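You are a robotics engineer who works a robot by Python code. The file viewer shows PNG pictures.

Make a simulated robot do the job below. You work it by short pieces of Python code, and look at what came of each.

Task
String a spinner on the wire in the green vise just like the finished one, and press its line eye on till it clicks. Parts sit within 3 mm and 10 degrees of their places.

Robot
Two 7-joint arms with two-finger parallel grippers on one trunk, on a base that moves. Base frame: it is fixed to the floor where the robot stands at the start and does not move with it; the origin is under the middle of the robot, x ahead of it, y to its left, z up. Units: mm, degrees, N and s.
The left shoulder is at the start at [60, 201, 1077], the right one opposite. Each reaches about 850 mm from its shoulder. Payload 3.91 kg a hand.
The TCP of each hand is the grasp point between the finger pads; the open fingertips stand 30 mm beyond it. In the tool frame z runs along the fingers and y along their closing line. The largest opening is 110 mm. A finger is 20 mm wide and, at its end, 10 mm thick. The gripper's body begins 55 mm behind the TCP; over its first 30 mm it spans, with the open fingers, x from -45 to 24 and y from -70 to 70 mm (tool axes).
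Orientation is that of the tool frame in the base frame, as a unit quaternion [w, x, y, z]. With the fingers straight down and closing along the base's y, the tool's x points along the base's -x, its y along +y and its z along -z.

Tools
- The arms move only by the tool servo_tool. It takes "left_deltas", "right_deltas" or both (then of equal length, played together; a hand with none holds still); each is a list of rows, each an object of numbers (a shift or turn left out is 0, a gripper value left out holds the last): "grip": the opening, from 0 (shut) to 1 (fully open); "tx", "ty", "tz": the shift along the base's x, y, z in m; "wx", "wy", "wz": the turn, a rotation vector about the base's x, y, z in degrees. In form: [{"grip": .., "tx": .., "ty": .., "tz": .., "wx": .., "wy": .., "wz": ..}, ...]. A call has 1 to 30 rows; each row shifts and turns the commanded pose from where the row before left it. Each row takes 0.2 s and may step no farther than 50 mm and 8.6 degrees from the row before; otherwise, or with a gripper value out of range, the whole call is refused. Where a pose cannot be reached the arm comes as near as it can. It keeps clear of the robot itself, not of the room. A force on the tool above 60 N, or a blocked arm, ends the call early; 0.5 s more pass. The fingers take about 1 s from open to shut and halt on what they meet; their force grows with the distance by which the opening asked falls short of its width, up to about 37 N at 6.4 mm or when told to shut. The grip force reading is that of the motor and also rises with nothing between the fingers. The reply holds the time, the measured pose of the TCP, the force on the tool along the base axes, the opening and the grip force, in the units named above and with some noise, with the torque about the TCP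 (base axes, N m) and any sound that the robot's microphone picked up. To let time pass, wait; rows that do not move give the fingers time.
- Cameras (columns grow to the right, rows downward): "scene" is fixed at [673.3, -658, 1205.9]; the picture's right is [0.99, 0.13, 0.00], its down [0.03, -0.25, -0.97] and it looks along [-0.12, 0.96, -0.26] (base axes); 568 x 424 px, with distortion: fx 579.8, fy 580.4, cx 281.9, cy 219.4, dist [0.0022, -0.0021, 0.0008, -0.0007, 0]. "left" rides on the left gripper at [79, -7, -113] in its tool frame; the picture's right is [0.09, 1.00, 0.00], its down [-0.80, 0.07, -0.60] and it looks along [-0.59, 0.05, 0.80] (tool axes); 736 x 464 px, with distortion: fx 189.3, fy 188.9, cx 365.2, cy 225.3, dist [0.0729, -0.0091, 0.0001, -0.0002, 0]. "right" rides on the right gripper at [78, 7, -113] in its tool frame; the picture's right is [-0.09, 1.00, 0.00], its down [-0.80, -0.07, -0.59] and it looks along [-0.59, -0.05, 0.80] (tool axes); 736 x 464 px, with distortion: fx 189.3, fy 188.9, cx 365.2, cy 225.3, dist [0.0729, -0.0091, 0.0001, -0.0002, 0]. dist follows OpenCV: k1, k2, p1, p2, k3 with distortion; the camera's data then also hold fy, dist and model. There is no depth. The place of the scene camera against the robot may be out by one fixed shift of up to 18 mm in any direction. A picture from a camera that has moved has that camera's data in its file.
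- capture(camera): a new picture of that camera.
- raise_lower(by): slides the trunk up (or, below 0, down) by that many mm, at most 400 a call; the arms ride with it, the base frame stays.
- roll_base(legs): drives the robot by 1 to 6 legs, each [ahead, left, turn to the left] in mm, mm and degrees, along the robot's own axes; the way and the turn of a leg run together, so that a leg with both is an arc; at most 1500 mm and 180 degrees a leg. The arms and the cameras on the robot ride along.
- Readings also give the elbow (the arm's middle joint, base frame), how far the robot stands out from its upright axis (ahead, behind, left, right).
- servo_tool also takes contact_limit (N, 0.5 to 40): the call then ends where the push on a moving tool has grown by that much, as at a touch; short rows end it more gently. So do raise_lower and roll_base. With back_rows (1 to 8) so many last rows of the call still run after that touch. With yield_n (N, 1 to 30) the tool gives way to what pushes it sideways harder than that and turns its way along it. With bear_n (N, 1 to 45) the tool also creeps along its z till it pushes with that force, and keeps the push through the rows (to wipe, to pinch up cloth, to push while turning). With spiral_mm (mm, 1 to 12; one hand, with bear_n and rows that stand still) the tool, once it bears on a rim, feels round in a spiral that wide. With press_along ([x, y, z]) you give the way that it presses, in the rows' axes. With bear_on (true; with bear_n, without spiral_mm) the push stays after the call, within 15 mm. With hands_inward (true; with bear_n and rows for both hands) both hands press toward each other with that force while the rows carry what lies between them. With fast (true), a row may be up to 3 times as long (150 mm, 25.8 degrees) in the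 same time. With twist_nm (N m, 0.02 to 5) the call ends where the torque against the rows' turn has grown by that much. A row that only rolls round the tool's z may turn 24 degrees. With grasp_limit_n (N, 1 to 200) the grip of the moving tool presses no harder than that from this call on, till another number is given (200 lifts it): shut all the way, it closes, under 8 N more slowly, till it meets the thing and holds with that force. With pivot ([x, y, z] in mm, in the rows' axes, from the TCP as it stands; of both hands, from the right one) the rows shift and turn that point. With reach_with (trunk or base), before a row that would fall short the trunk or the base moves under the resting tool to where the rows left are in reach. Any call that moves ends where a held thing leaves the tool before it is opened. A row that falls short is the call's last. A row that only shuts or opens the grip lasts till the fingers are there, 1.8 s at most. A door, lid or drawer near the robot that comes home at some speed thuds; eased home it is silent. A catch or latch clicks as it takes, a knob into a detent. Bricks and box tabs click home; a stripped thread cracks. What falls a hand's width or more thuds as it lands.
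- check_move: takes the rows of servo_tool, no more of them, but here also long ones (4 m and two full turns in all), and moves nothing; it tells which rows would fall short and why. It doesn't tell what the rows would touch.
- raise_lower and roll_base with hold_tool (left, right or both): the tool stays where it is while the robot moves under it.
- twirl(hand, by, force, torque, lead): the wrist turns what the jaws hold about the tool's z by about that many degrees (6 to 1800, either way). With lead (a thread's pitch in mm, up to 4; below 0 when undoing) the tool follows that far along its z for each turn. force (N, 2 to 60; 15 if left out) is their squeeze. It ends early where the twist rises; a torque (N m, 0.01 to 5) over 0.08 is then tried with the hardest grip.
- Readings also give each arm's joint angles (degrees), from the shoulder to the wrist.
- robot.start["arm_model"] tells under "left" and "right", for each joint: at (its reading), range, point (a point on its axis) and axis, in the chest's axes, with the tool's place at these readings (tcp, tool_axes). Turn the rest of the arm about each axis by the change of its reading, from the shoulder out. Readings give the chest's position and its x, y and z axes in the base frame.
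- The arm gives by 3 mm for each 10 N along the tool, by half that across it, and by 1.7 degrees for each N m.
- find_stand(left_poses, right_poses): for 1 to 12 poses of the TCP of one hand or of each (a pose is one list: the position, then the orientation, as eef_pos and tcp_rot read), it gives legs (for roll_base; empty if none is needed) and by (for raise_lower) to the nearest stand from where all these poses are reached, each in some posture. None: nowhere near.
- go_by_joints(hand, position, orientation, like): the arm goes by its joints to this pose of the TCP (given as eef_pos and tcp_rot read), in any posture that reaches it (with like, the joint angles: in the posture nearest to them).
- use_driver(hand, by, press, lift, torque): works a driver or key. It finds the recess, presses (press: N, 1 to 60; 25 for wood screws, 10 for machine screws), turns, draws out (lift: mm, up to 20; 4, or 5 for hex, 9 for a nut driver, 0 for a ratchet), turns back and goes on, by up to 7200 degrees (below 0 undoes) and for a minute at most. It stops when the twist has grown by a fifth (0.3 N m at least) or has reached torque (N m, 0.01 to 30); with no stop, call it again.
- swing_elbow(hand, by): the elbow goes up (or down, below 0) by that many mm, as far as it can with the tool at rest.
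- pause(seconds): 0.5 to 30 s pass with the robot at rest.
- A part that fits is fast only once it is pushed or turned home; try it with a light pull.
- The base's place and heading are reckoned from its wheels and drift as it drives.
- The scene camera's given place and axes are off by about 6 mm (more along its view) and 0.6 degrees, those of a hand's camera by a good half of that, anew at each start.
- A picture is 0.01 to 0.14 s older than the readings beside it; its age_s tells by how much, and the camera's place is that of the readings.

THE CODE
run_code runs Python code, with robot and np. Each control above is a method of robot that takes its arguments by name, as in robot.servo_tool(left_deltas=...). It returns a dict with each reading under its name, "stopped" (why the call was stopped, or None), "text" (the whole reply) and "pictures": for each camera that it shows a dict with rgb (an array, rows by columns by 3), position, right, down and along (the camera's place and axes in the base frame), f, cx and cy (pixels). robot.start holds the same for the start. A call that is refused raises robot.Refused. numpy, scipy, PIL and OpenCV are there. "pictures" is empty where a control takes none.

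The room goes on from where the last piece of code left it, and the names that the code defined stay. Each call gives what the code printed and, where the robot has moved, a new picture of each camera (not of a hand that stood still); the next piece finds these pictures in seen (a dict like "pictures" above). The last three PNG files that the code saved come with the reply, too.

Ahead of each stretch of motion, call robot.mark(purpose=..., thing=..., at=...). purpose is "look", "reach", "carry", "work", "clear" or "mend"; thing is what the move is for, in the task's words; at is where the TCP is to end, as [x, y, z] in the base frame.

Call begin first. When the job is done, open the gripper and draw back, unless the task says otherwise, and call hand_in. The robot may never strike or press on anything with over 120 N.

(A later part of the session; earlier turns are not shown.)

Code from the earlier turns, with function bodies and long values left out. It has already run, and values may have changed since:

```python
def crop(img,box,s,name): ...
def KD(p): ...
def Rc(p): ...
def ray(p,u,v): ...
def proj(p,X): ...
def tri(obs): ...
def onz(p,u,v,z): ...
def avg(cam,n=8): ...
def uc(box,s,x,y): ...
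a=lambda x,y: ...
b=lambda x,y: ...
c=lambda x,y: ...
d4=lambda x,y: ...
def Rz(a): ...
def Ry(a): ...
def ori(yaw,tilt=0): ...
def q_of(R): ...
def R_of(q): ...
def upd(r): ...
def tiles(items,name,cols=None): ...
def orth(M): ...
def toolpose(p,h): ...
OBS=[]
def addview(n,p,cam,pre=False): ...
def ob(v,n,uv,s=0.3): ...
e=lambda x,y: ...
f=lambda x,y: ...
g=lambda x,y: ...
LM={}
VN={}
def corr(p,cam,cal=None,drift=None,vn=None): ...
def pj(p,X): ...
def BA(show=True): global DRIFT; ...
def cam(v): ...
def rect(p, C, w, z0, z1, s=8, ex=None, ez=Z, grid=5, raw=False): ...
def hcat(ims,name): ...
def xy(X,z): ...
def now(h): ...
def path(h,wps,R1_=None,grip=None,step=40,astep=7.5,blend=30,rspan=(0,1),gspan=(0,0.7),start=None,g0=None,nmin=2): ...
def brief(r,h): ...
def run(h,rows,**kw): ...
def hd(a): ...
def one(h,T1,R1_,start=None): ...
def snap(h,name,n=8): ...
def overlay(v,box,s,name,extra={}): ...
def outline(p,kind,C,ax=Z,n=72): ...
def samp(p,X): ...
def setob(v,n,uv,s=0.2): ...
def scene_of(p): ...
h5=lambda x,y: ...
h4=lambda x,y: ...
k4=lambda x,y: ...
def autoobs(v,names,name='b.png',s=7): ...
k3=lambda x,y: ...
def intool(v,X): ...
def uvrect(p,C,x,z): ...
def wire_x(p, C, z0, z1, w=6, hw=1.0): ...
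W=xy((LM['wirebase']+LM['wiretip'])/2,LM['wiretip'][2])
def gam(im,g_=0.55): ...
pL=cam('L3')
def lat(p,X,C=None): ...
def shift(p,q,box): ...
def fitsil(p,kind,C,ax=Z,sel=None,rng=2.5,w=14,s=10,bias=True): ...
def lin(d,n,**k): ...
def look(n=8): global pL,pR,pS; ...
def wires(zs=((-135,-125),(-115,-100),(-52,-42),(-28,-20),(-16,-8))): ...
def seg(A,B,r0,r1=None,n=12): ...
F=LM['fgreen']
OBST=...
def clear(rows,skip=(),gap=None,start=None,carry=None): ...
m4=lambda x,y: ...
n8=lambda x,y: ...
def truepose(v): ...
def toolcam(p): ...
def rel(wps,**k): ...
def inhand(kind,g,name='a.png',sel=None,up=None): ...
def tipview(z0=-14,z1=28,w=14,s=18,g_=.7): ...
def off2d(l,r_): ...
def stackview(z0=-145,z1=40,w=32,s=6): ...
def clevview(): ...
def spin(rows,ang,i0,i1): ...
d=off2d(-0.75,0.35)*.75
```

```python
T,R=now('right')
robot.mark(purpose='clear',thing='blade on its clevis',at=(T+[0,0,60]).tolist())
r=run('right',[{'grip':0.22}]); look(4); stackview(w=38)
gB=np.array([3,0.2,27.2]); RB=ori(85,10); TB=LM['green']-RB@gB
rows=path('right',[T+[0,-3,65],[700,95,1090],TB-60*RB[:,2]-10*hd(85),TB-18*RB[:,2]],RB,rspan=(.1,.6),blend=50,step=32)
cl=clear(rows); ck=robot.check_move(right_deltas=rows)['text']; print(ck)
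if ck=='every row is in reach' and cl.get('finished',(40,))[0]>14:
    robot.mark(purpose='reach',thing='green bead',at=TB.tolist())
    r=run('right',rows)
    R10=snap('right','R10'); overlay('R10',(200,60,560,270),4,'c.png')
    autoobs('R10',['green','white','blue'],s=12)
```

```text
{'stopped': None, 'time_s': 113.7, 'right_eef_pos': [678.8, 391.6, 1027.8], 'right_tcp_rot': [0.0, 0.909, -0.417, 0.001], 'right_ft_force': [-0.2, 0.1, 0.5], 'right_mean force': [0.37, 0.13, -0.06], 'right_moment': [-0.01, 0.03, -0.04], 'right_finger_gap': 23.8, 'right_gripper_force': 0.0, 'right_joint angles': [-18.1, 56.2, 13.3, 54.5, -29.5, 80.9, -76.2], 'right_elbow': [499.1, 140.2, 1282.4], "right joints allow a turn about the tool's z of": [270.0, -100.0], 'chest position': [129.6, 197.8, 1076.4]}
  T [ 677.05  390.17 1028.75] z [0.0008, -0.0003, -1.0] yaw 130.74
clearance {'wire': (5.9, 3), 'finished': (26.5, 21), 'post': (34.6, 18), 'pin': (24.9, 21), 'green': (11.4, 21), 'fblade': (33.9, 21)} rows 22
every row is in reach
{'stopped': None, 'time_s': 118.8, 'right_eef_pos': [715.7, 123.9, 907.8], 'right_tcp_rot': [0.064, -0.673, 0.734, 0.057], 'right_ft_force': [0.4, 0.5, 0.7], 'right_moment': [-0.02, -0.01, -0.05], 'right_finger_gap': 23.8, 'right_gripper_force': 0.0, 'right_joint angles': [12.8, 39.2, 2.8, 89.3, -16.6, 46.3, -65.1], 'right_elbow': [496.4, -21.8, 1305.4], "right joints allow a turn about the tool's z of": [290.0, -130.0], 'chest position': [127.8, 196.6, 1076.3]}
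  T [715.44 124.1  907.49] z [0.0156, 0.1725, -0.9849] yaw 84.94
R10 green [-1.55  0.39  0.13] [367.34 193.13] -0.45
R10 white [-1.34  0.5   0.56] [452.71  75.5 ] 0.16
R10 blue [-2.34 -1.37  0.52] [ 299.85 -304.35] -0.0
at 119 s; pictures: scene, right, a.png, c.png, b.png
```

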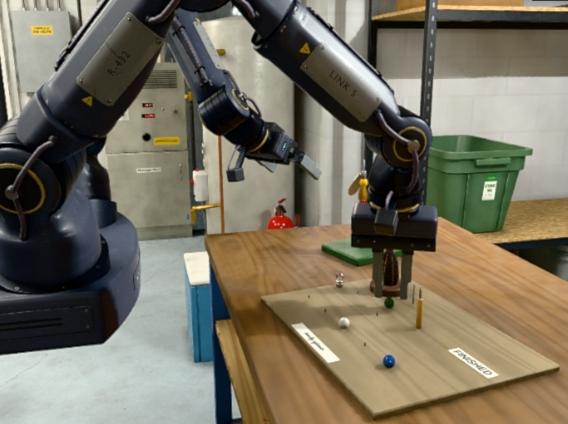

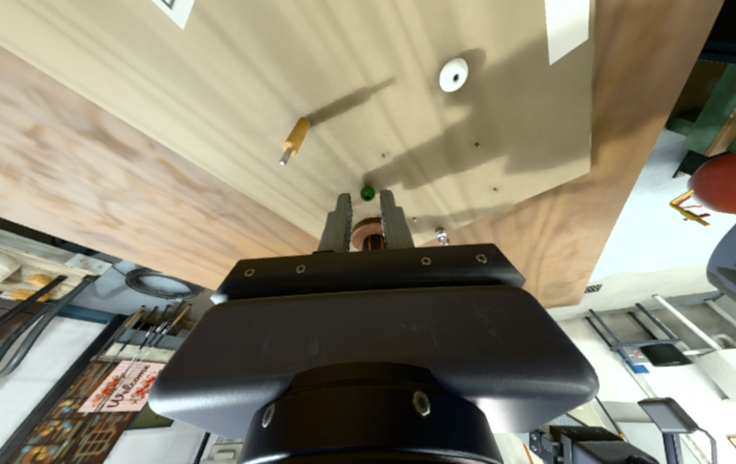

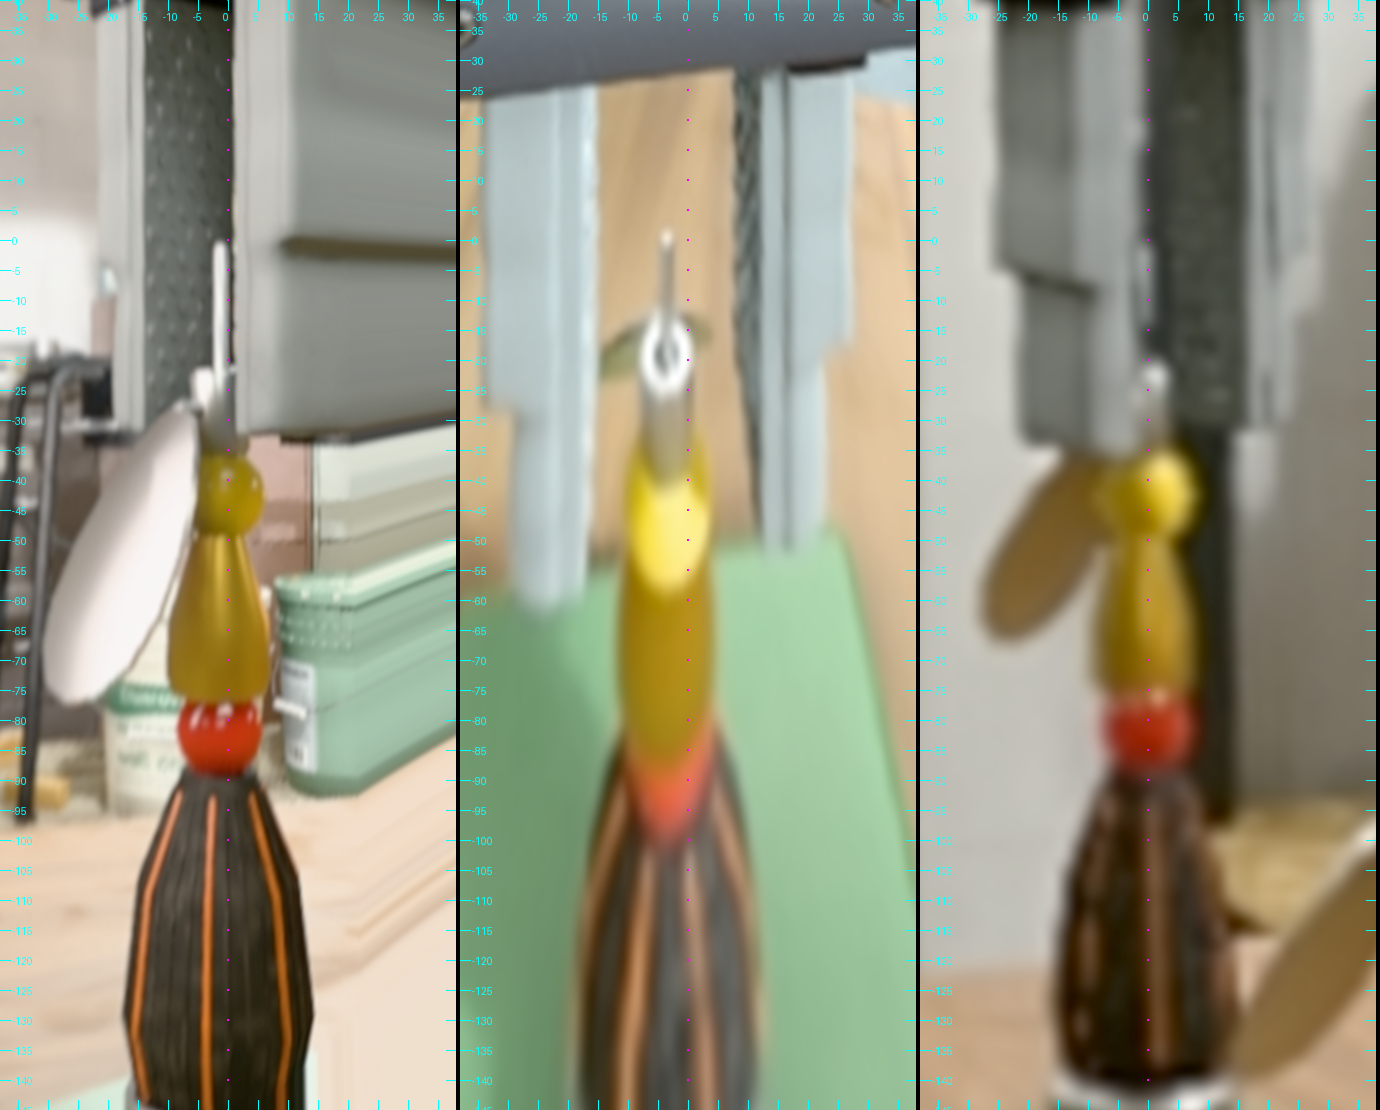

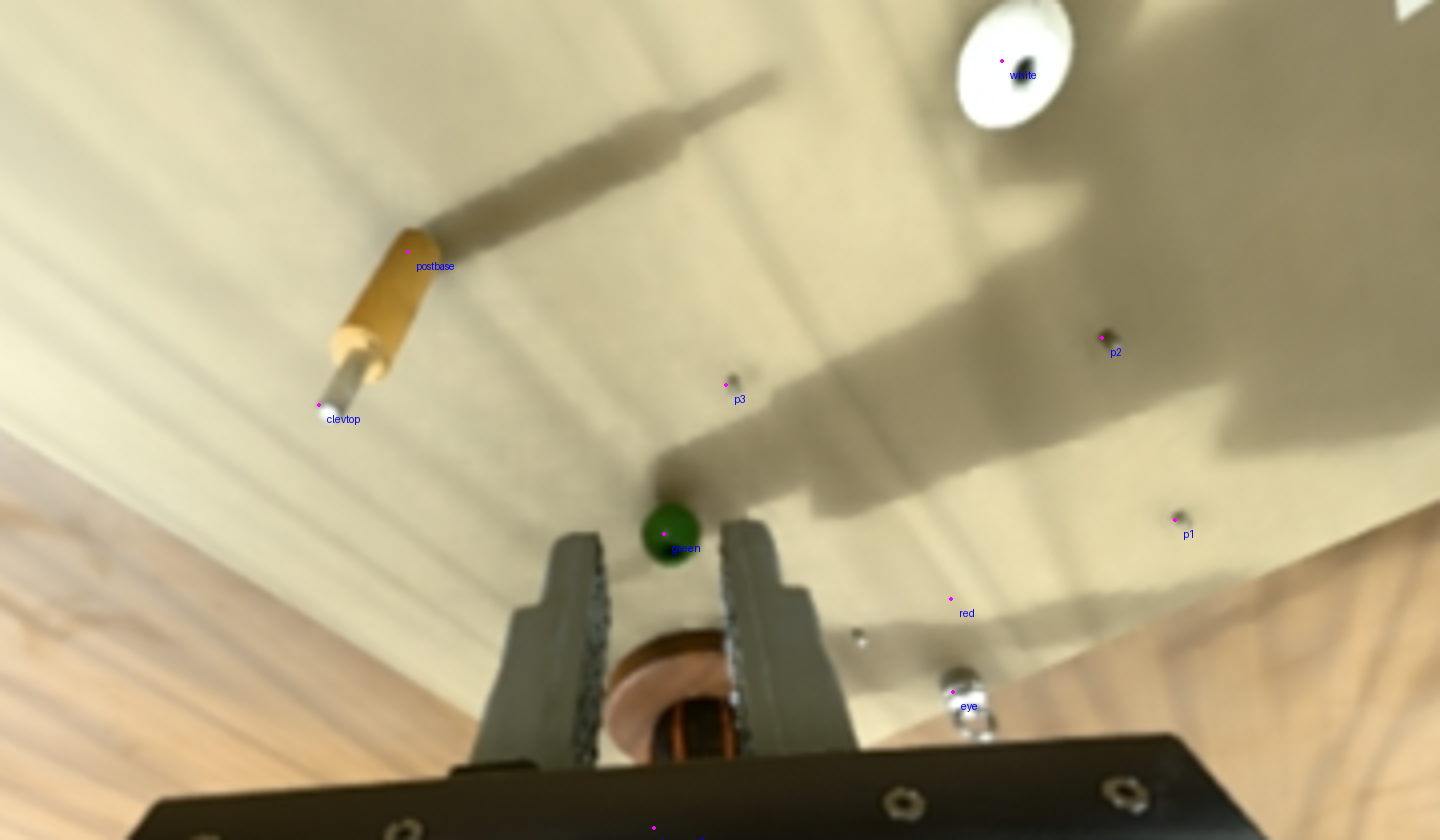

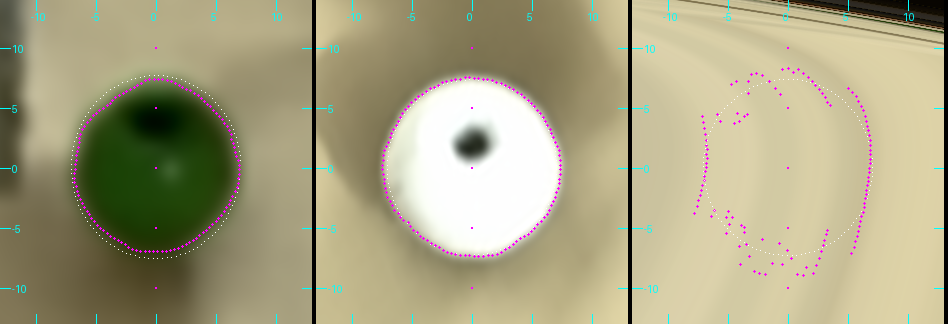

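```python
OBS[:]=[o for o in OBS if not(o[0]=='R10' and o[1]=='blue')]
for k,xy_ in dict(p1=(1180,518),p2=(1108,341),p3=(732,384),postbase=(416,250)).items(): setob('R10',k,m4(*xy_),0.5)
BA(False); T,R=truepose('R10'); print(VN['R10'],T,R.T@(LM['green']-T))
d=LM['green']+[0,0,0.6]-R@gB-T; print(d)
r=run('right',rel([[d[0]*.9,d[1]*.6,d[2]*.5],d],step=4,blend=5),contact_limit=3)
gg=inhand('bead',gB,'b.png'); T0=now('right')[0]
if abs(gg[1]-.2)<1.3 and np.linalg.norm(r['right_ft_force'])<2.5:
    r=run('right',[{'grip':0.0}],grasp_limit_n=13); gg=inhand('bead',gB,sel=lambda q:np.abs(q[:,0])<6)
```

```text
[ 0.97 -0.33  0.01 -0.   -0.04  0.02] [716.44 123.77 907.51] [ 1.35  1.97 43.51]
[ -1.36   4.59 -15.17]
{'stopped': None, 'time_s': 120.4, 'right_eef_pos': [715.6, 128.8, 893.2], 'right_tcp_rot': [0.064, -0.673, 0.734, 0.057], 'right_ft_force': [0.9, 0.6, 1.0], 'right_moment': [-0.02, -0.01, -0.01], 'right_finger_gap': 23.8, 'right_gripper_force': 0.1, 'right_joint angles': [12.5, 41.0, 2.5, 89.4, -17.0, 44.4, -64.3], 'right_elbow': [506.2, -18.1, 1301.9], "right joints allow a turn about the tool's z of": [290.0, -130.0], 'chest position': [127.8, 196.7, 1076.3]}
  T [714.22 129.57 892.66] z [0.0168, 0.173, -0.9848] yaw 85.04
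in tool [ 6.65  1.22 26.55] [366.04 196.67] -0.1
{'stopped': None, 'time_s': 122.0, 'right_eef_pos': [715.6, 129.0, 893.3], 'right_tcp_rot': [0.065, -0.673, 0.734, 0.058], 'right_ft_force': [0.3, 1.1, 2.8], 'right_mean force': [-0.3, 0.17, 0.78], 'right_moment': [0.01, 0.05, 0.0], 'right_finger_gap': 14.1, 'right_gripper_force': 11.6, 'right_joint angles': [12.6, 41.0, 2.6, 89.4, -16.9, 44.4, -64.4], 'right_elbow': [502.4, -20.4, 1301.3], "right joints allow a turn about the tool's z of": [290.0, -130.0], 'chest position': [127.6, 196.7, 1076.4]}
  T [715.14 129.22 893.9 ] z [0.0175, 0.1743, -0.9845] yaw 85.08
in tool [ 6.07  0.05 26.65] [364.7  197.34] -0.57
at 122 s; pictures: scene, right, b.png, a.png
```

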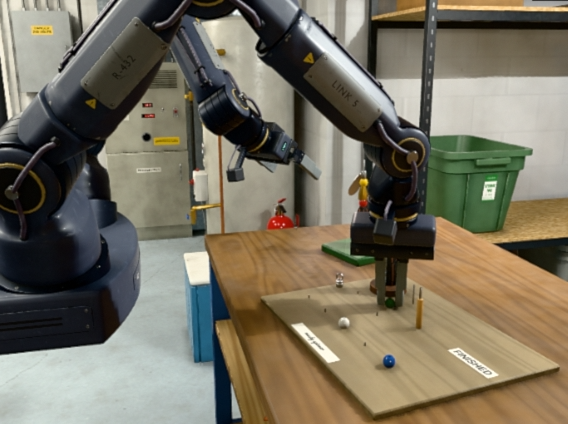

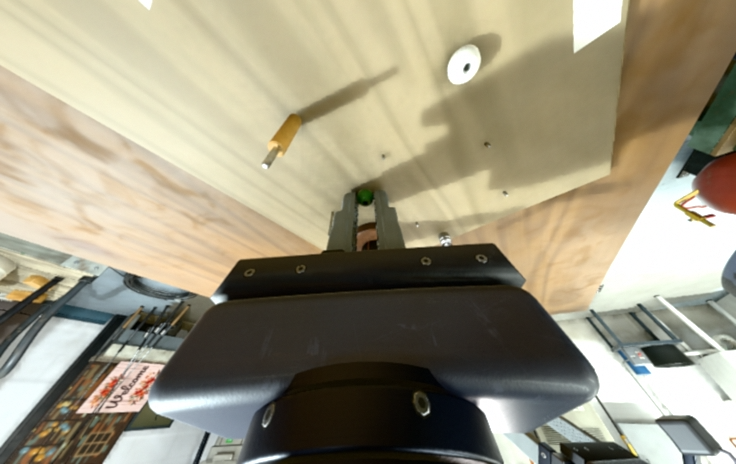

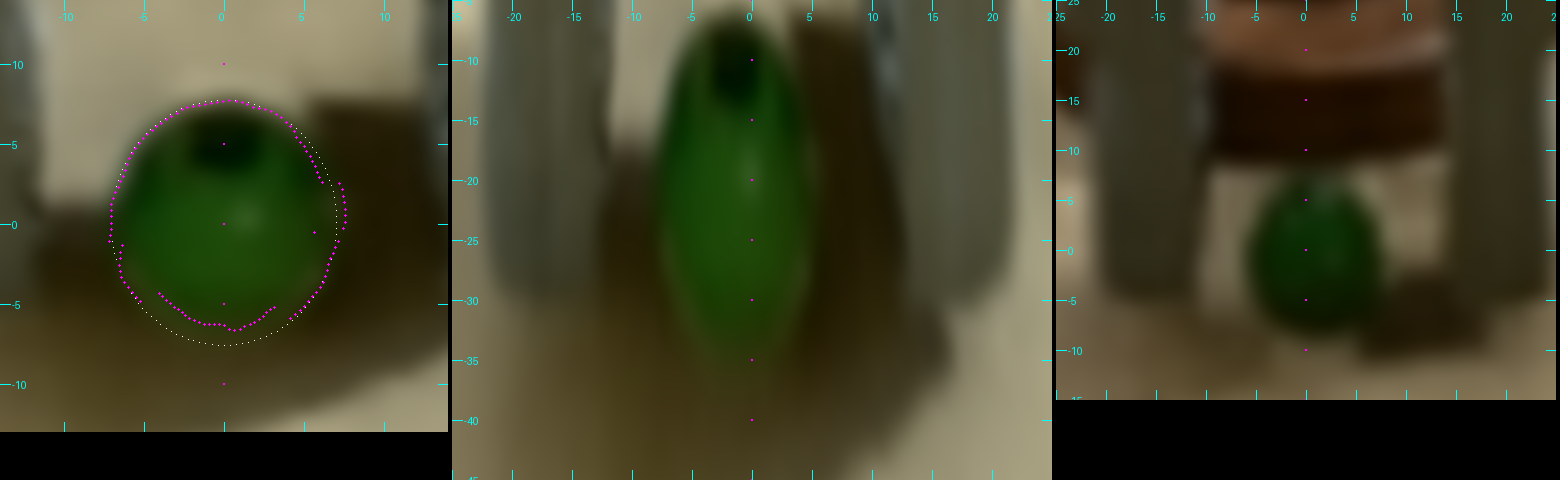

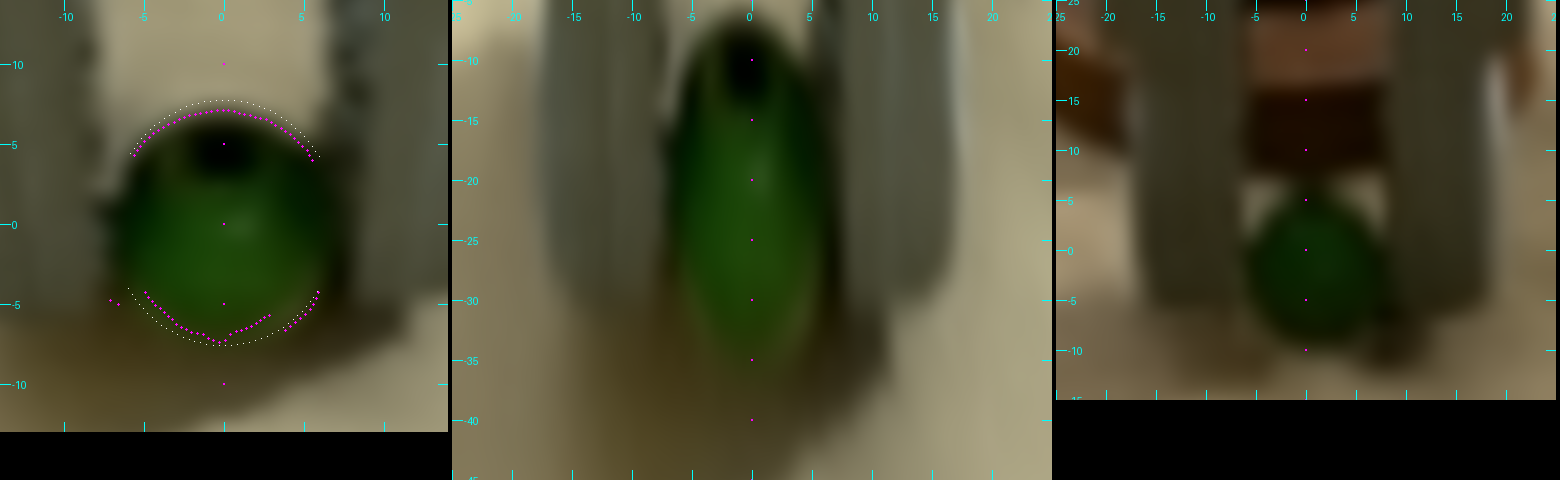

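```python
OBST.pop('green')
T,R=now('right'); T=(T+T0+np.array(r['right_eef_pos']))/3; RW=ori(55,10.1)
TW=np.array([676.8,393.3,1063+8])+1.2*hd(55)
rows=path('right',[T+[0,0,35],[690,115,1075],xy(TW,1092)+[-4,-24,0],TW],RW,rspan=(.4,.92),blend=50,step=32,start=(T,R))
cl=clear(rows,carry=((-3,-7,20),(13,7,36)))
if cl['finished'][0]>14:
    robot.mark(purpose='carry',thing='green bead',at=(TW-[0,0,28]).tolist())
    r=run('right',rows); look(); wires(((-16,-8),)); tipview(-16,26,12,20)
```

```text
clearance {'finished': (22.5, 1), 'fblade': (29.8, 2), 'post': (35.5, 0), 'pin': (23.8, 0), 'wire': (3.9, 18)} rows 19
{'stopped': None, 'time_s': 126.7, 'right_eef_pos': [678.4, 396.2, 1070.9], 'right_tcp_rot': [0.079, -0.461, 0.883, 0.039], 'right_ft_force': [0.1, -0.3, -0.2], 'right_moment': [-0.02, 0.0, 0.01], 'right_finger_gap': 14.1, 'right_gripper_force': 11.5, 'right_joint angles': [-24.3, 47.8, 1.6, 61.1, -18.8, 70.4, -4.4], 'right_elbow': [458.3, 124.7, 1323.5], "right joints allow a turn about the tool's z of": [200.0, -180.0], 'chest position': [127.6, 197.2, 1075.9]}
  T [ 678.24  395.73 1070.62] z [0.1031, 0.147, -0.9837] yaw 55.00
L [(-16, -1.65, 1.6, 10.9)]
R [(-16, -0.2, 2.5, 5.9)]
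at 127 s; pictures: scene, right, a.png
```

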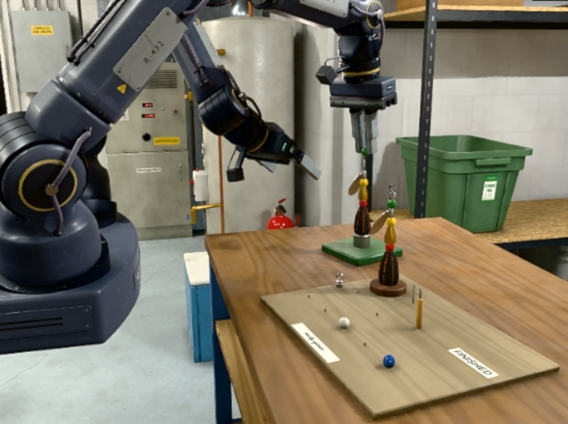

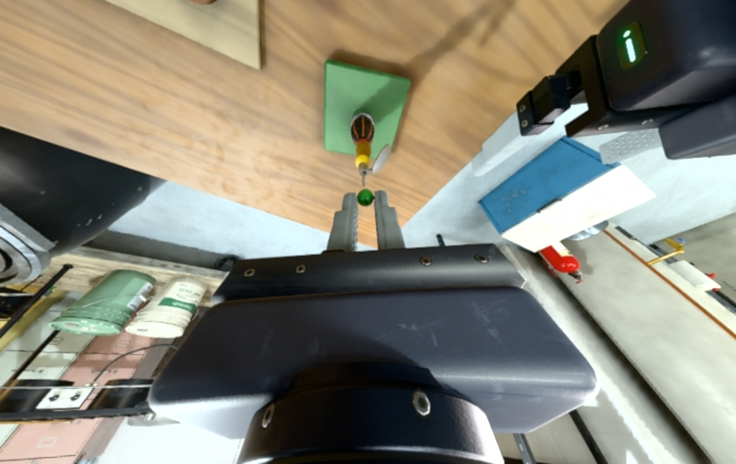

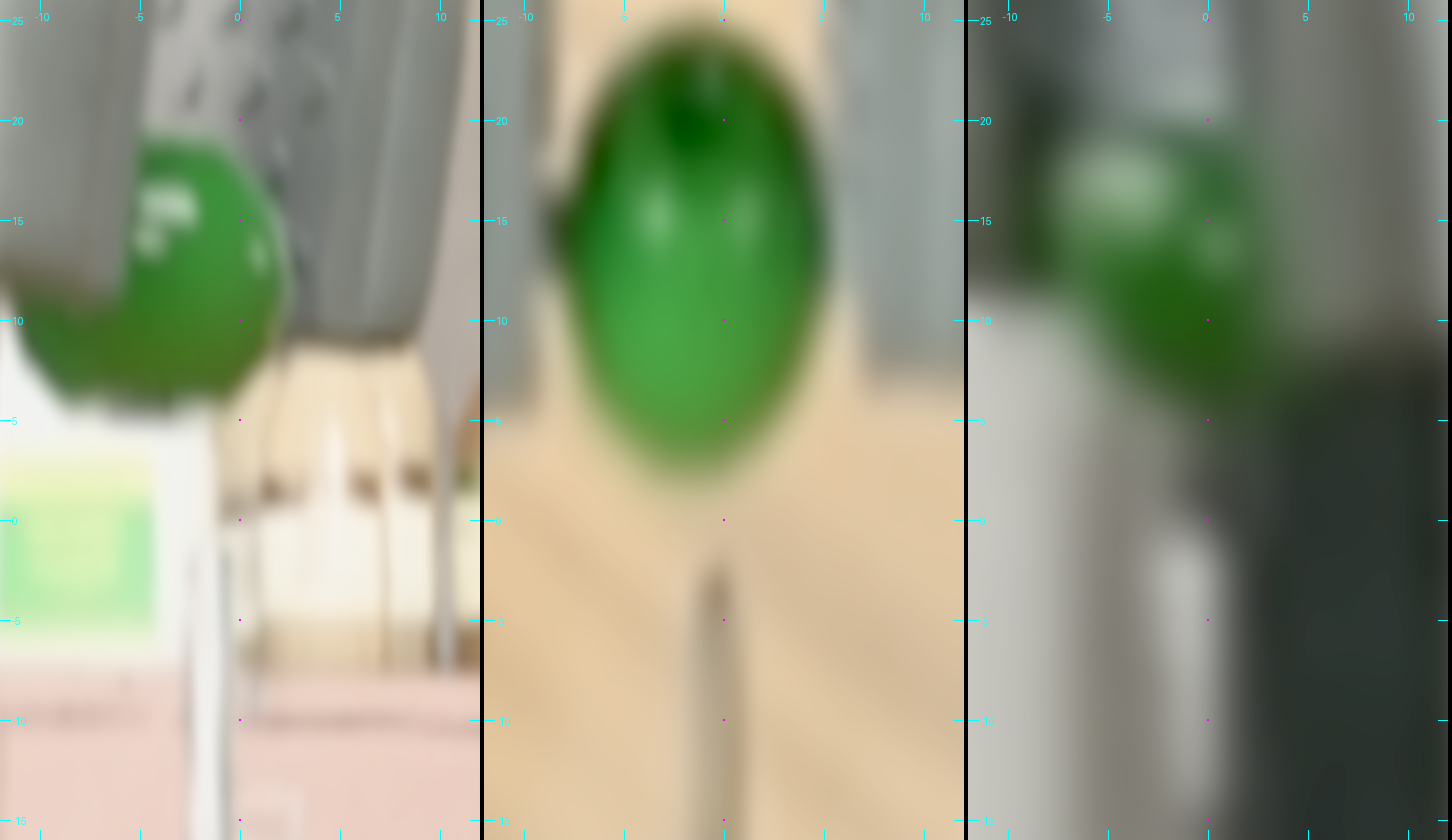

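```python
d=off2d(2.95,1.15)*.9; print(d)
r=run('right',lin([d[0],d[1],-3.5],3),contact_limit=4); look(); wires(((-16,-8),)); tipview(-20,18,12,20)
```

```text
[-0.87 -2.71]
{'stopped': None, 'time_s': 127.8, 'right_eef_pos': [678.8, 391.8, 1066.5], 'right_tcp_rot': [0.079, -0.461, 0.883, 0.039], 'right_ft_force': [-0.2, -0.1, 0.4], 'right_moment': [0.01, -0.02, -0.03], 'right_finger_gap': 14.1, 'right_gripper_force': 11.3, 'right_joint angles': [-24.0, 47.3, 1.6, 62.6, -18.9, 69.4, -4.4], 'right_elbow': [459.1, 123.4, 1325.1], "right joints allow a turn about the tool's z of": [210.0, -180.0], 'chest position': [127.6, 197.2, 1075.9]}
  T [ 676.95  392.36 1067.23] z [0.1026, 0.1438, -0.9843] yaw 54.94
L [(-16, -1.65, 1.6, 11.4)]
R [(-16, -1.25, 2.0, 9.6)]
at 128 s; pictures: scene, right, a.png
```

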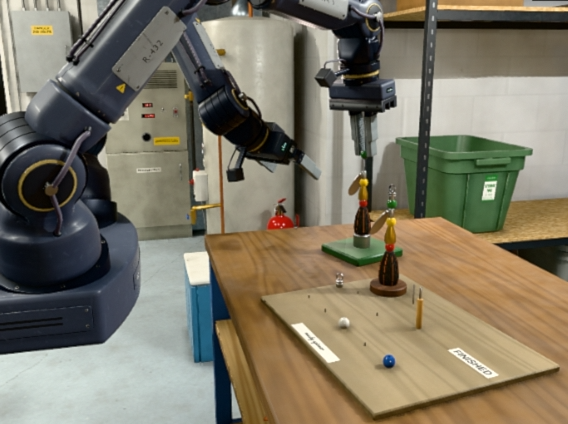

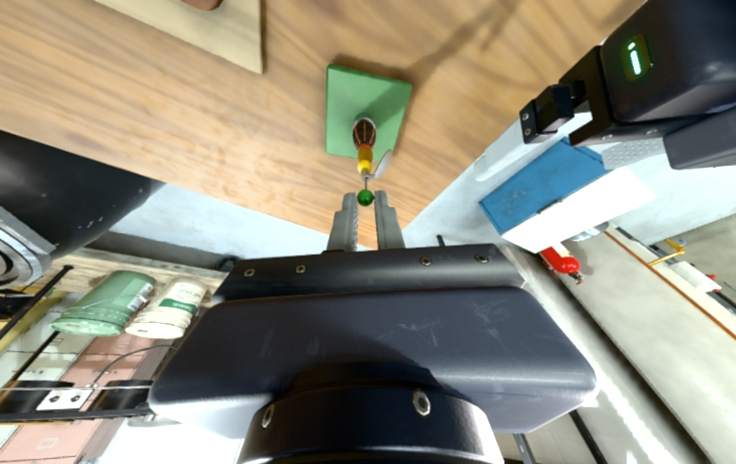

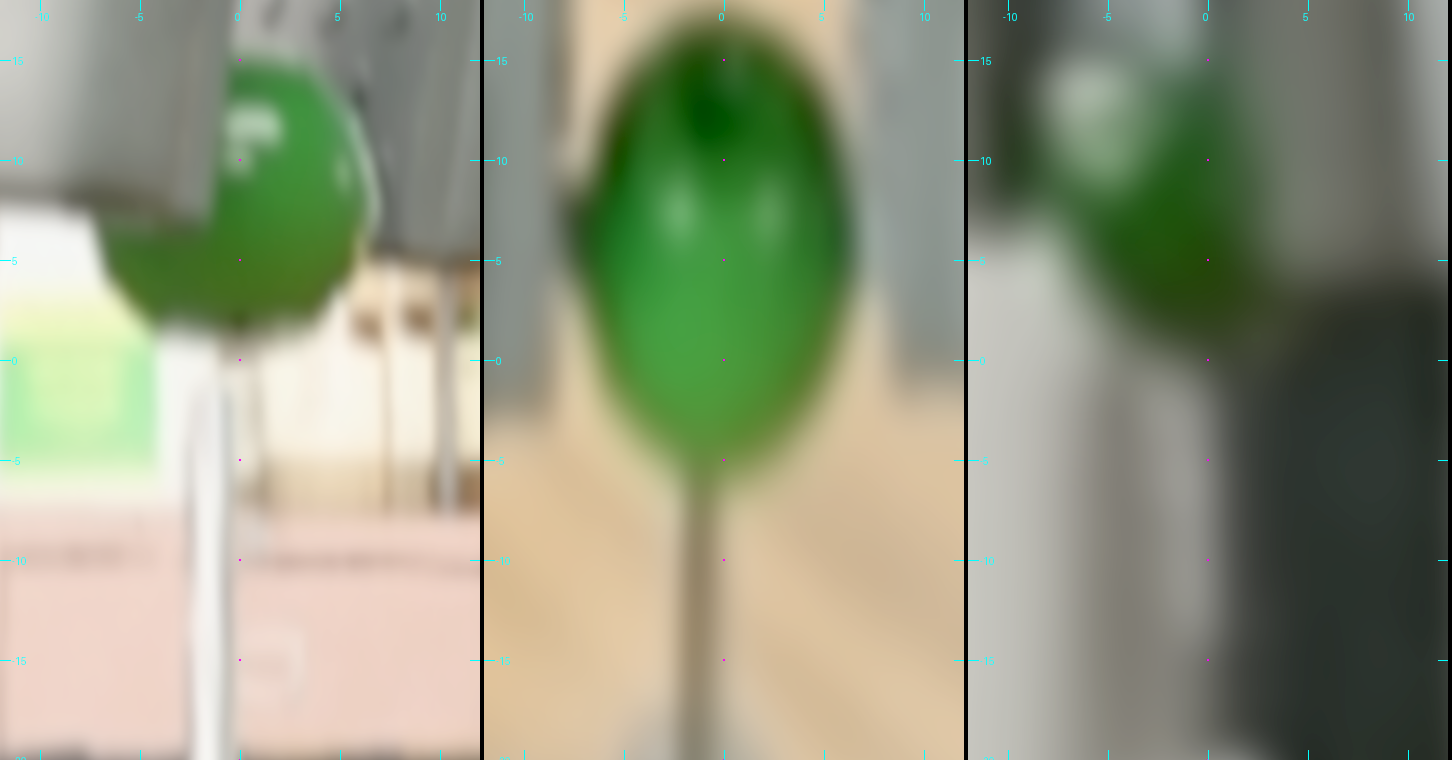

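```python
d=off2d(-1.25,-0.8)*.7; print(d)
r=run('right',lin([d[0],d[1],-0.6],2),contact_limit=3); look(); wires(((-16,-8),)); tipview(-20,18,12,20)
```

```text
[-0.02  0.88]
{'stopped': None, 'time_s': 128.7, 'right_eef_pos': [676.1, 393.4, 1065.9], 'right_tcp_rot': [0.079, -0.461, 0.883, 0.039], 'right_ft_force': [-0.3, 0.2, -0.4], 'right_moment': [-0.05, -0.03, -0.01], 'right_finger_gap': 14.1, 'right_gripper_force': 11.1, 'right_joint angles': [-24.0, 47.4, 1.6, 62.6, -18.9, 69.3, -4.4], 'right_elbow': [462.6, 123.9, 1326.6], "right joints allow a turn about the tool's z of": [210.0, -180.0], 'chest position': [127.6, 197.2, 1075.9]}
  T [ 676.7   392.29 1065.94] z [0.1023, 0.1441, -0.9843] yaw 55.05
L [(-16, -1.55, 1.6, 11.1)]
R [(-16, -0.5, 1.9, 8.0)]
at 129 s; pictures: scene, a.png
```

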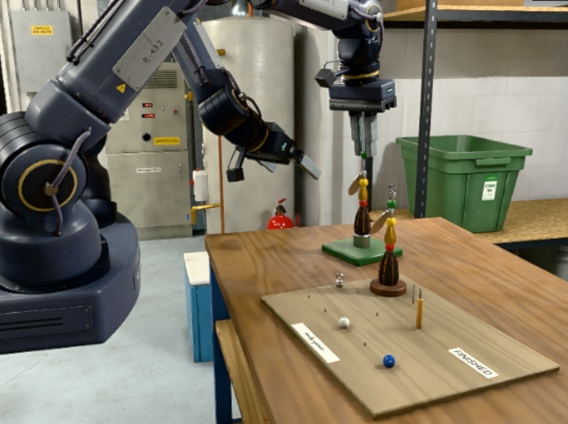

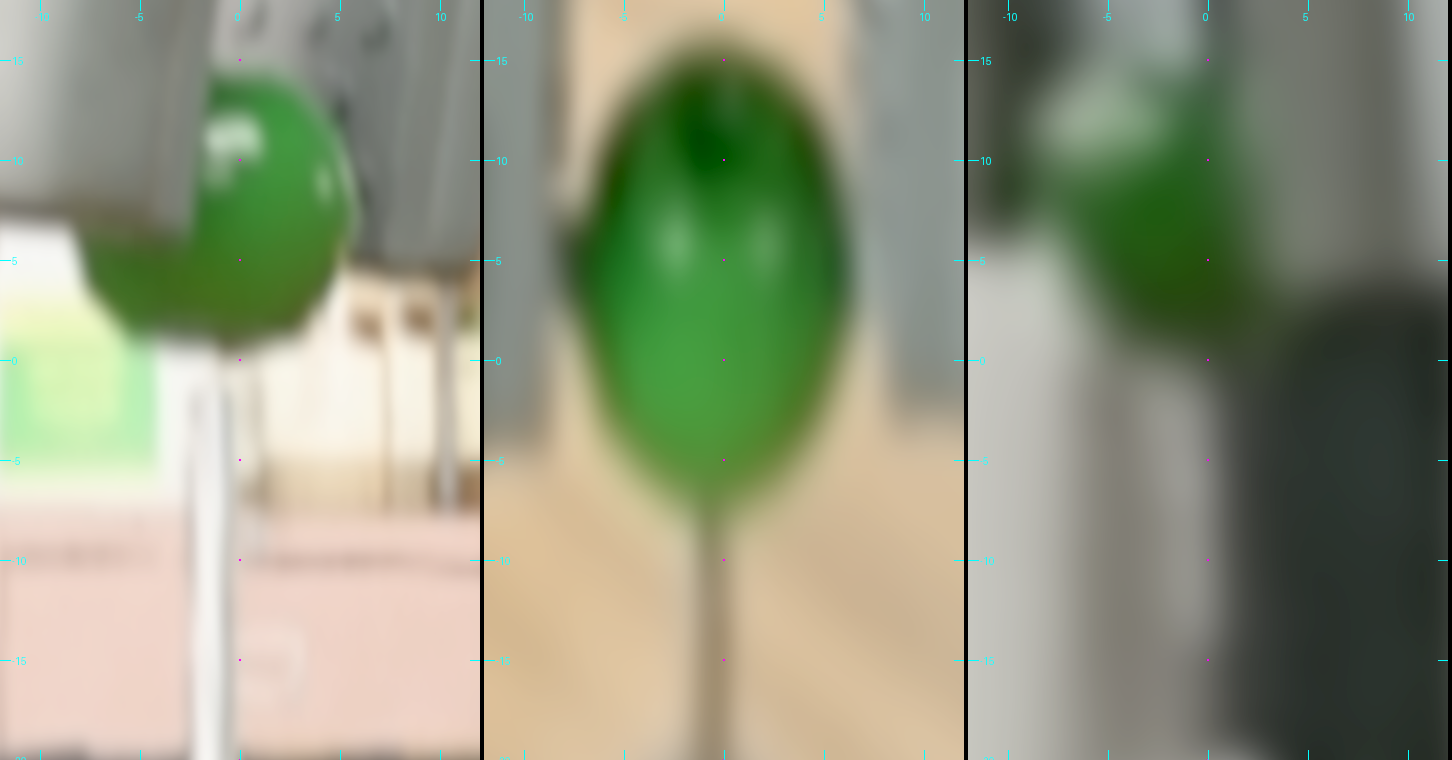

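```python
r=run('right',lin([0.2,0.2,-1],1)+lin([0,0,-5],5)+lin([0,0,-15],5),contact_limit=6); look(); stackview(w=38)
E=LM['eye']
hcat([rect(cam(v),E,10,-12,24,14) for v in('S','R6','R7','R8','R10')],'b.png')
hcat([rect(cam(v),F,12,-24,36,14) for v in('S','R2','R8','L1')],'c.png')
for v in('S','R2','R6','R7','R8','R10','L1'):
    print(v,[(round(np.degrees(np.arctan2(dd[1],dd[0]))),round(np.degrees(np.arctan2(dd[2],np.hypot(*dd[:2]))))) for dd in (E-cam(v)['position'],F-cam(v)['position'])])
```

```text
{'stopped': None, 'time_s': 131.3, 'right_eef_pos': [677.2, 392.6, 1045.8], 'right_tcp_rot': [0.077, -0.461, 0.883, 0.04], 'right_ft_force': [-1.2, -1.2, 0.4], 'right_moment': [-0.05, 0.0, -0.02], 'right_finger_gap': 14.1, 'right_gripper_force': 11.1, 'right_joint angles': [-23.4, 48.4, 1.3, 64.6, -19.1, 66.3, -4.1], 'right_elbow': [463.9, 126.3, 1322.7], "right joints allow a turn about the tool's z of": [210.0, -180.0], 'chest position': [127.5, 197.1, 1075.9]}
  T [ 676.57  394.71 1046.11] z [0.1022, 0.1451, -0.9841] yaw 55.07
S [(91, -21), (86, -13)]
R2 [(78, -23), (63, 1)]
R6 [(55, -50), (33, -5)]
R7 [(76, -30), (62, -5)]
R8 [(79, -24), (66, -2)]
R10 [(108, -38), (84, -4)]
L1 [(-45, -36), (-40, -22)]
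at 131 s; pictures: scene, right, a.png, b.png, c.png
```

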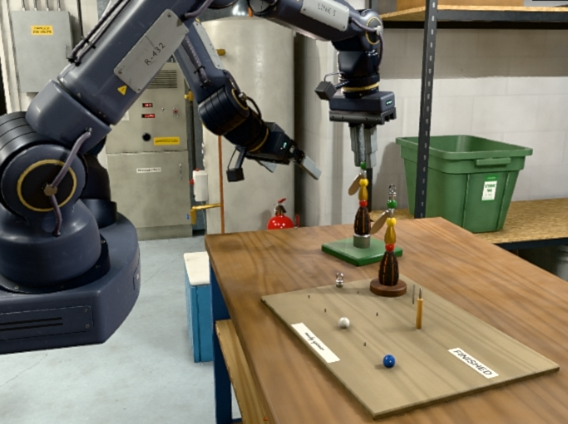

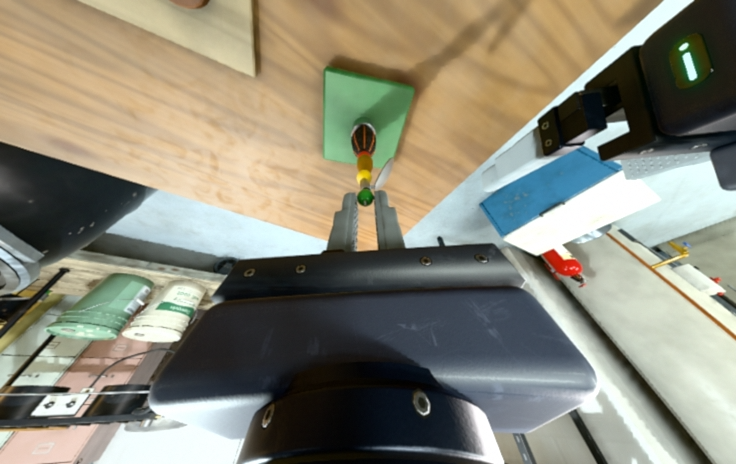

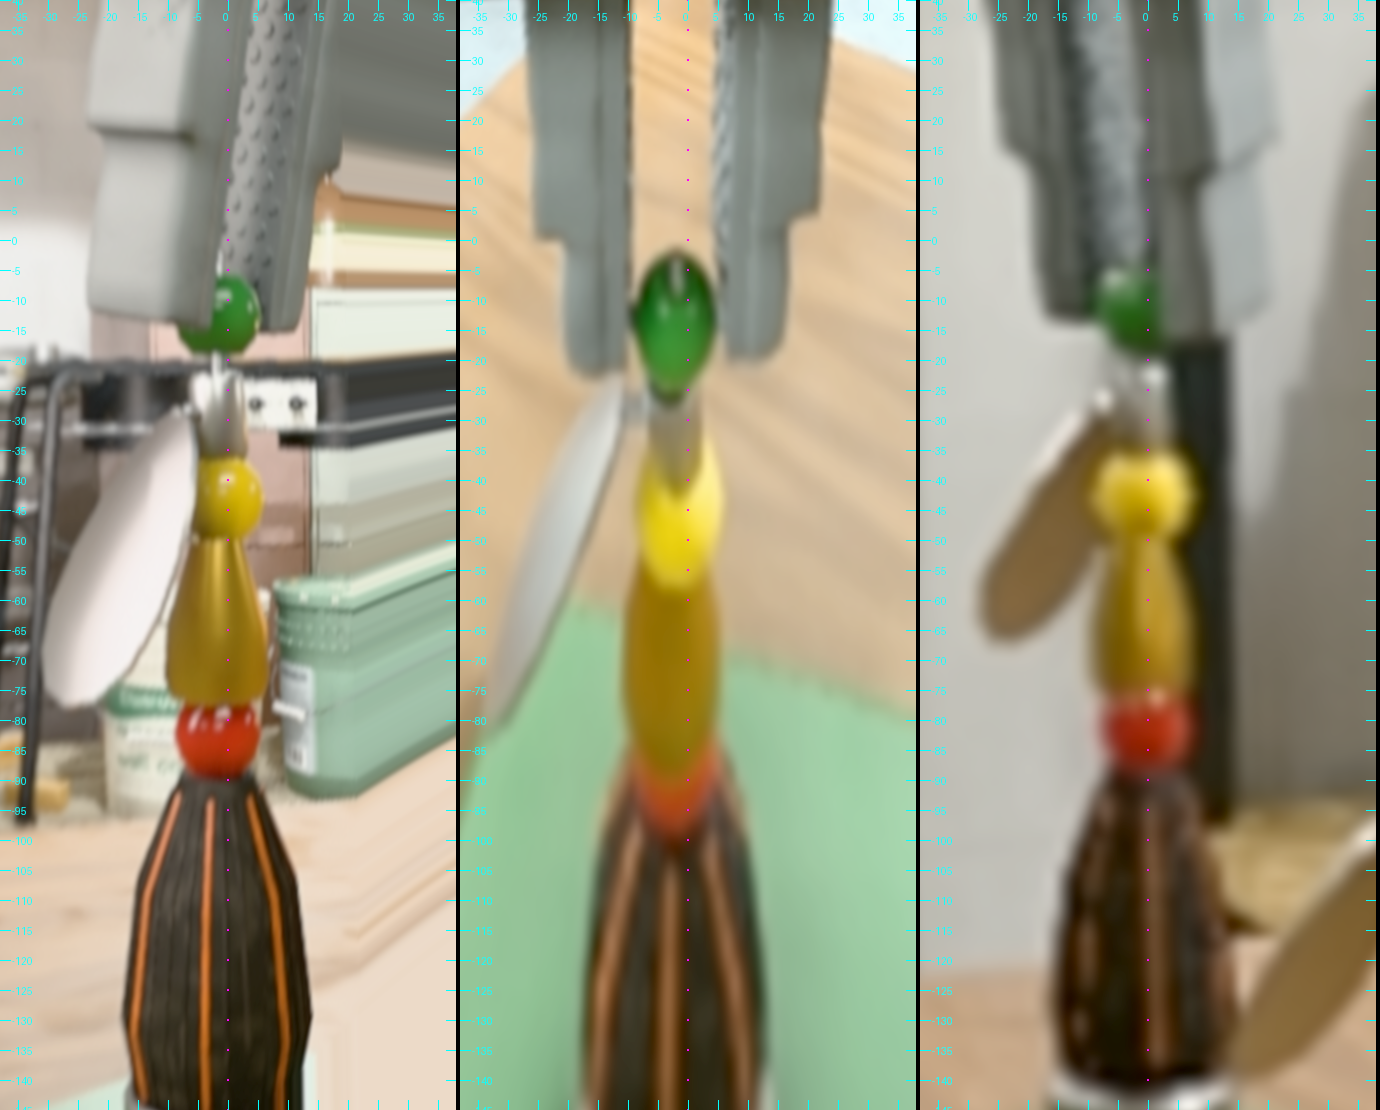

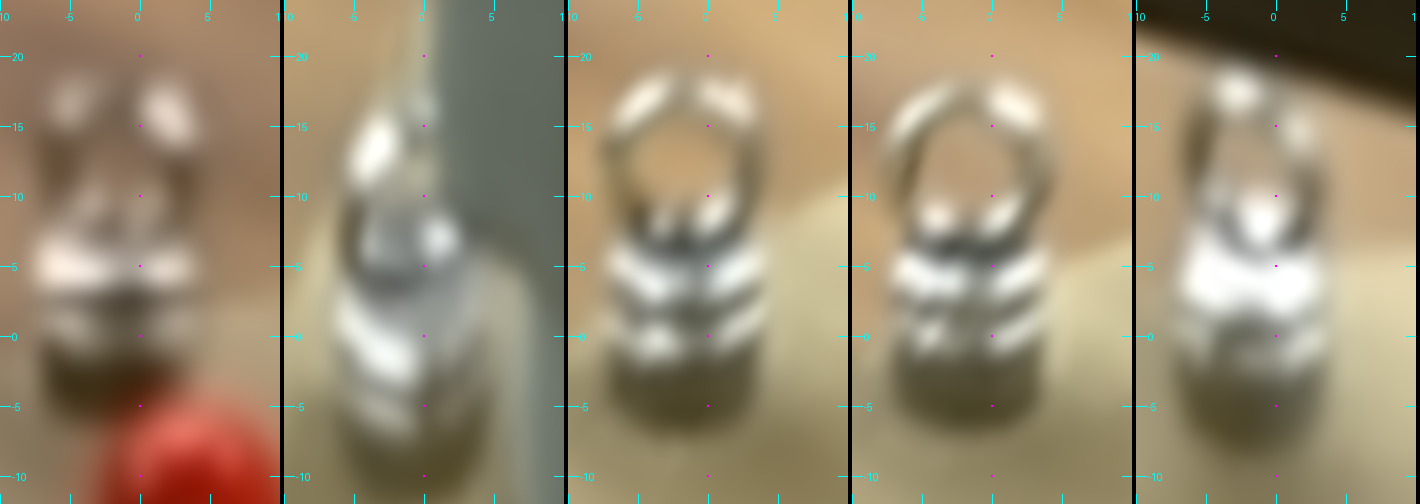

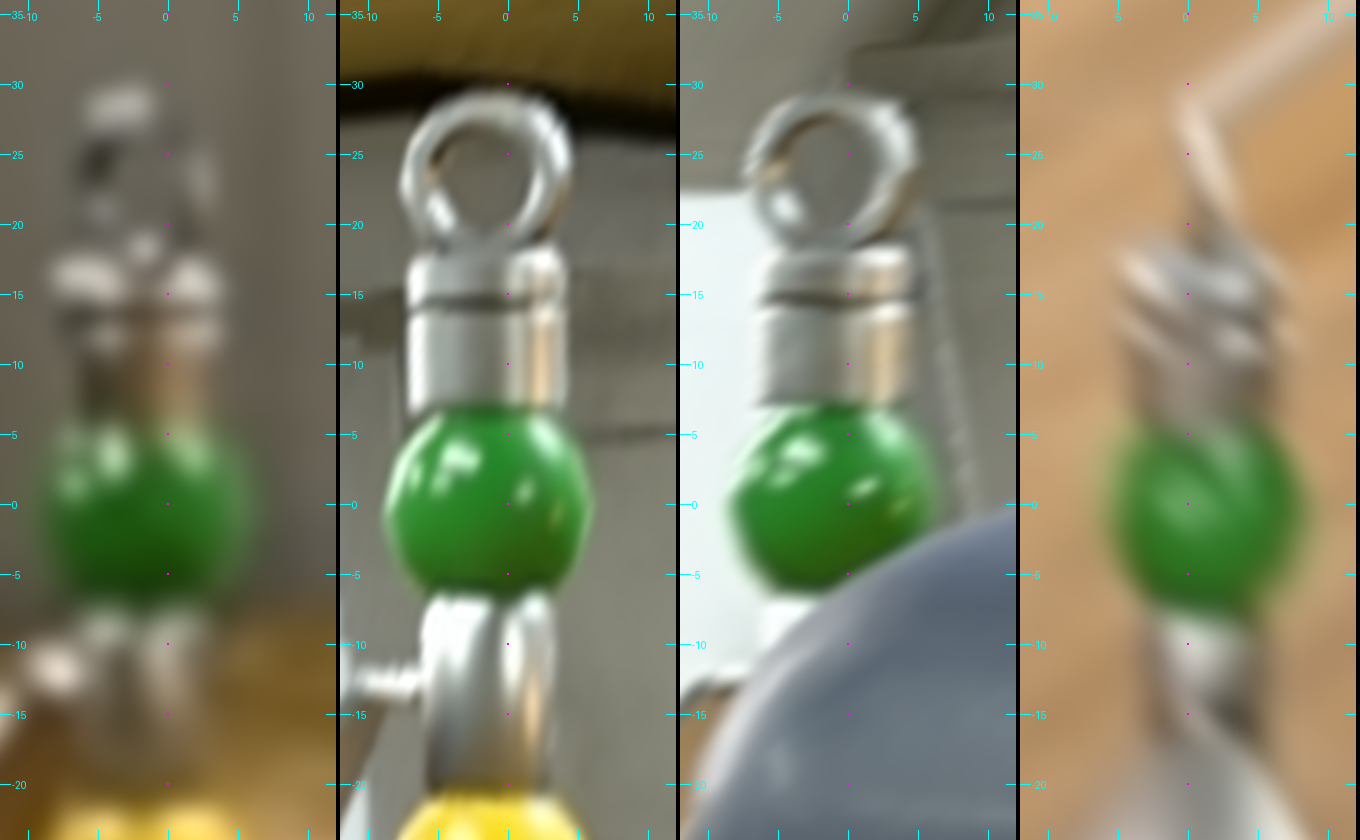

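```python
for v,x,z in(('S',-1.6,0.3),('R6',-0.8,0),('R7',-1.7,0.3),('R8',-1.5,0.3),('R10',-1.8,0.3)): setob(v,'eye',uvrect(cam(v),E,x,z),0.5)
BA(False); E=LM['eye']; F=LM['fgreen']; print(E,F)
T,R=now('right')
robot.mark(purpose='clear',thing='green bead',at=(T-30*hd(55)+[0,0,30]).tolist())
r=run('right',[{'grip':0.22}]); look(4); stackview(-70,25,25,9)
OBST['eye']=seg(E,E+[0,0,12],6,n=3)
OBST['fblade']=[(xy(F,983-41*t)+(7+26*t)*hd(137)+s_*13*np.sqrt(max(0,1-(2*t-1)**2))*hd(47),2.5) for t in np.linspace(0,1,11) for s_ in(-1,0,1)]
RE=ori(-8,15); gE=np.array([3,0.2,27.8]); TE=E-RE@gE
rows=path('right',[T-35*hd(55)+[0,0,32],[605,260,1050],TE-75*RE[:,2]-8*hd(-8),TE-30*RE[:,2]],RE,rspan=(.12,.7),blend=45,step=28)
cl=clear(rows+lin(30*RE[:,2],4)); ck=robot.check_move(right_deltas=rows)['text']; print(ck)
if ck=='every row is in reach' and cl.get('fblade',(40,))[0]>10:
    robot.mark(purpose='reach',thing='line eye',at=TE.tolist())
    r=run('right',rows)
    R11=snap('right','R11'); overlay('R11',(120,40,480,270),4,'c.png')
    S11=avg('scene',8)
    hcat([rect(cam('R11'),E,14,-14,34,14),rect(cam('R11'),E+[0,0,11.5],14,-14,14,14,ex=hd(-90),ez=hd(0)),rect(scene_of(S11),E,24,-14,34,14)],'b.png')
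```

```text
[642.31 201.34 863.52] [716.42 194.18 995.25]
{'stopped': None, 'time_s': 132.5, 'right_eef_pos': [677.3, 393.8, 1045.1], 'right_tcp_rot': [0.077, -0.461, 0.883, 0.04], 'right_ft_force': [-0.1, 0.2, -0.1], 'right_mean force': [-0.26, -0.91, -0.35], 'right_moment': [-0.01, -0.02, 0.0], 'right_finger_gap': 24.2, 'right_gripper_force': 0.1, 'right_joint angles': [-23.5, 48.5, 1.3, 64.4, -19.1, 66.5, -4.1], 'right_elbow': [465.5, 128.5, 1321.8], "right joints allow a turn about the tool's z of": [210.0, -180.0], 'chest position': [127.6, 197.2, 1075.9]}
  T [ 676.28  395.39 1046.3 ] z [0.1003, 0.1439, -0.9845] yaw 55.08
clearance {'wire': (7.9, 0), 'eye': (5.9, 23), 'fblade': (19.0, 23), 'finished': (35.7, 23)} rows 24
every row is in reach
{'stopped': None, 'time_s': 137.0, 'right_eef_pos': [632.1, 201.0, 919.1], 'right_tcp_rot': [0.13, 0.072, 0.989, -0.01], 'right_ft_force': [-1.0, -0.1, -0.3], 'right_moment': [0.01, -0.01, 0.02], 'right_finger_gap': 24.2, 'right_gripper_force': 0.1, 'right_joint angles': [-28.8, 37.4, -24.1, 109.9, -30.3, 29.7, 62.5], 'right_elbow': [422.3, 91.8, 1360.2], "right joints allow a turn about the tool's z of": [190.0, -260.0], 'chest position': [127.3, 196.8, 1075.9]}
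  T [632.49 201.82 920.6 ] z [0.2561, -0.0401, -0.9658] yaw -8.26
at 137 s; pictures: scene, right, a.png, c.png, b.png
```

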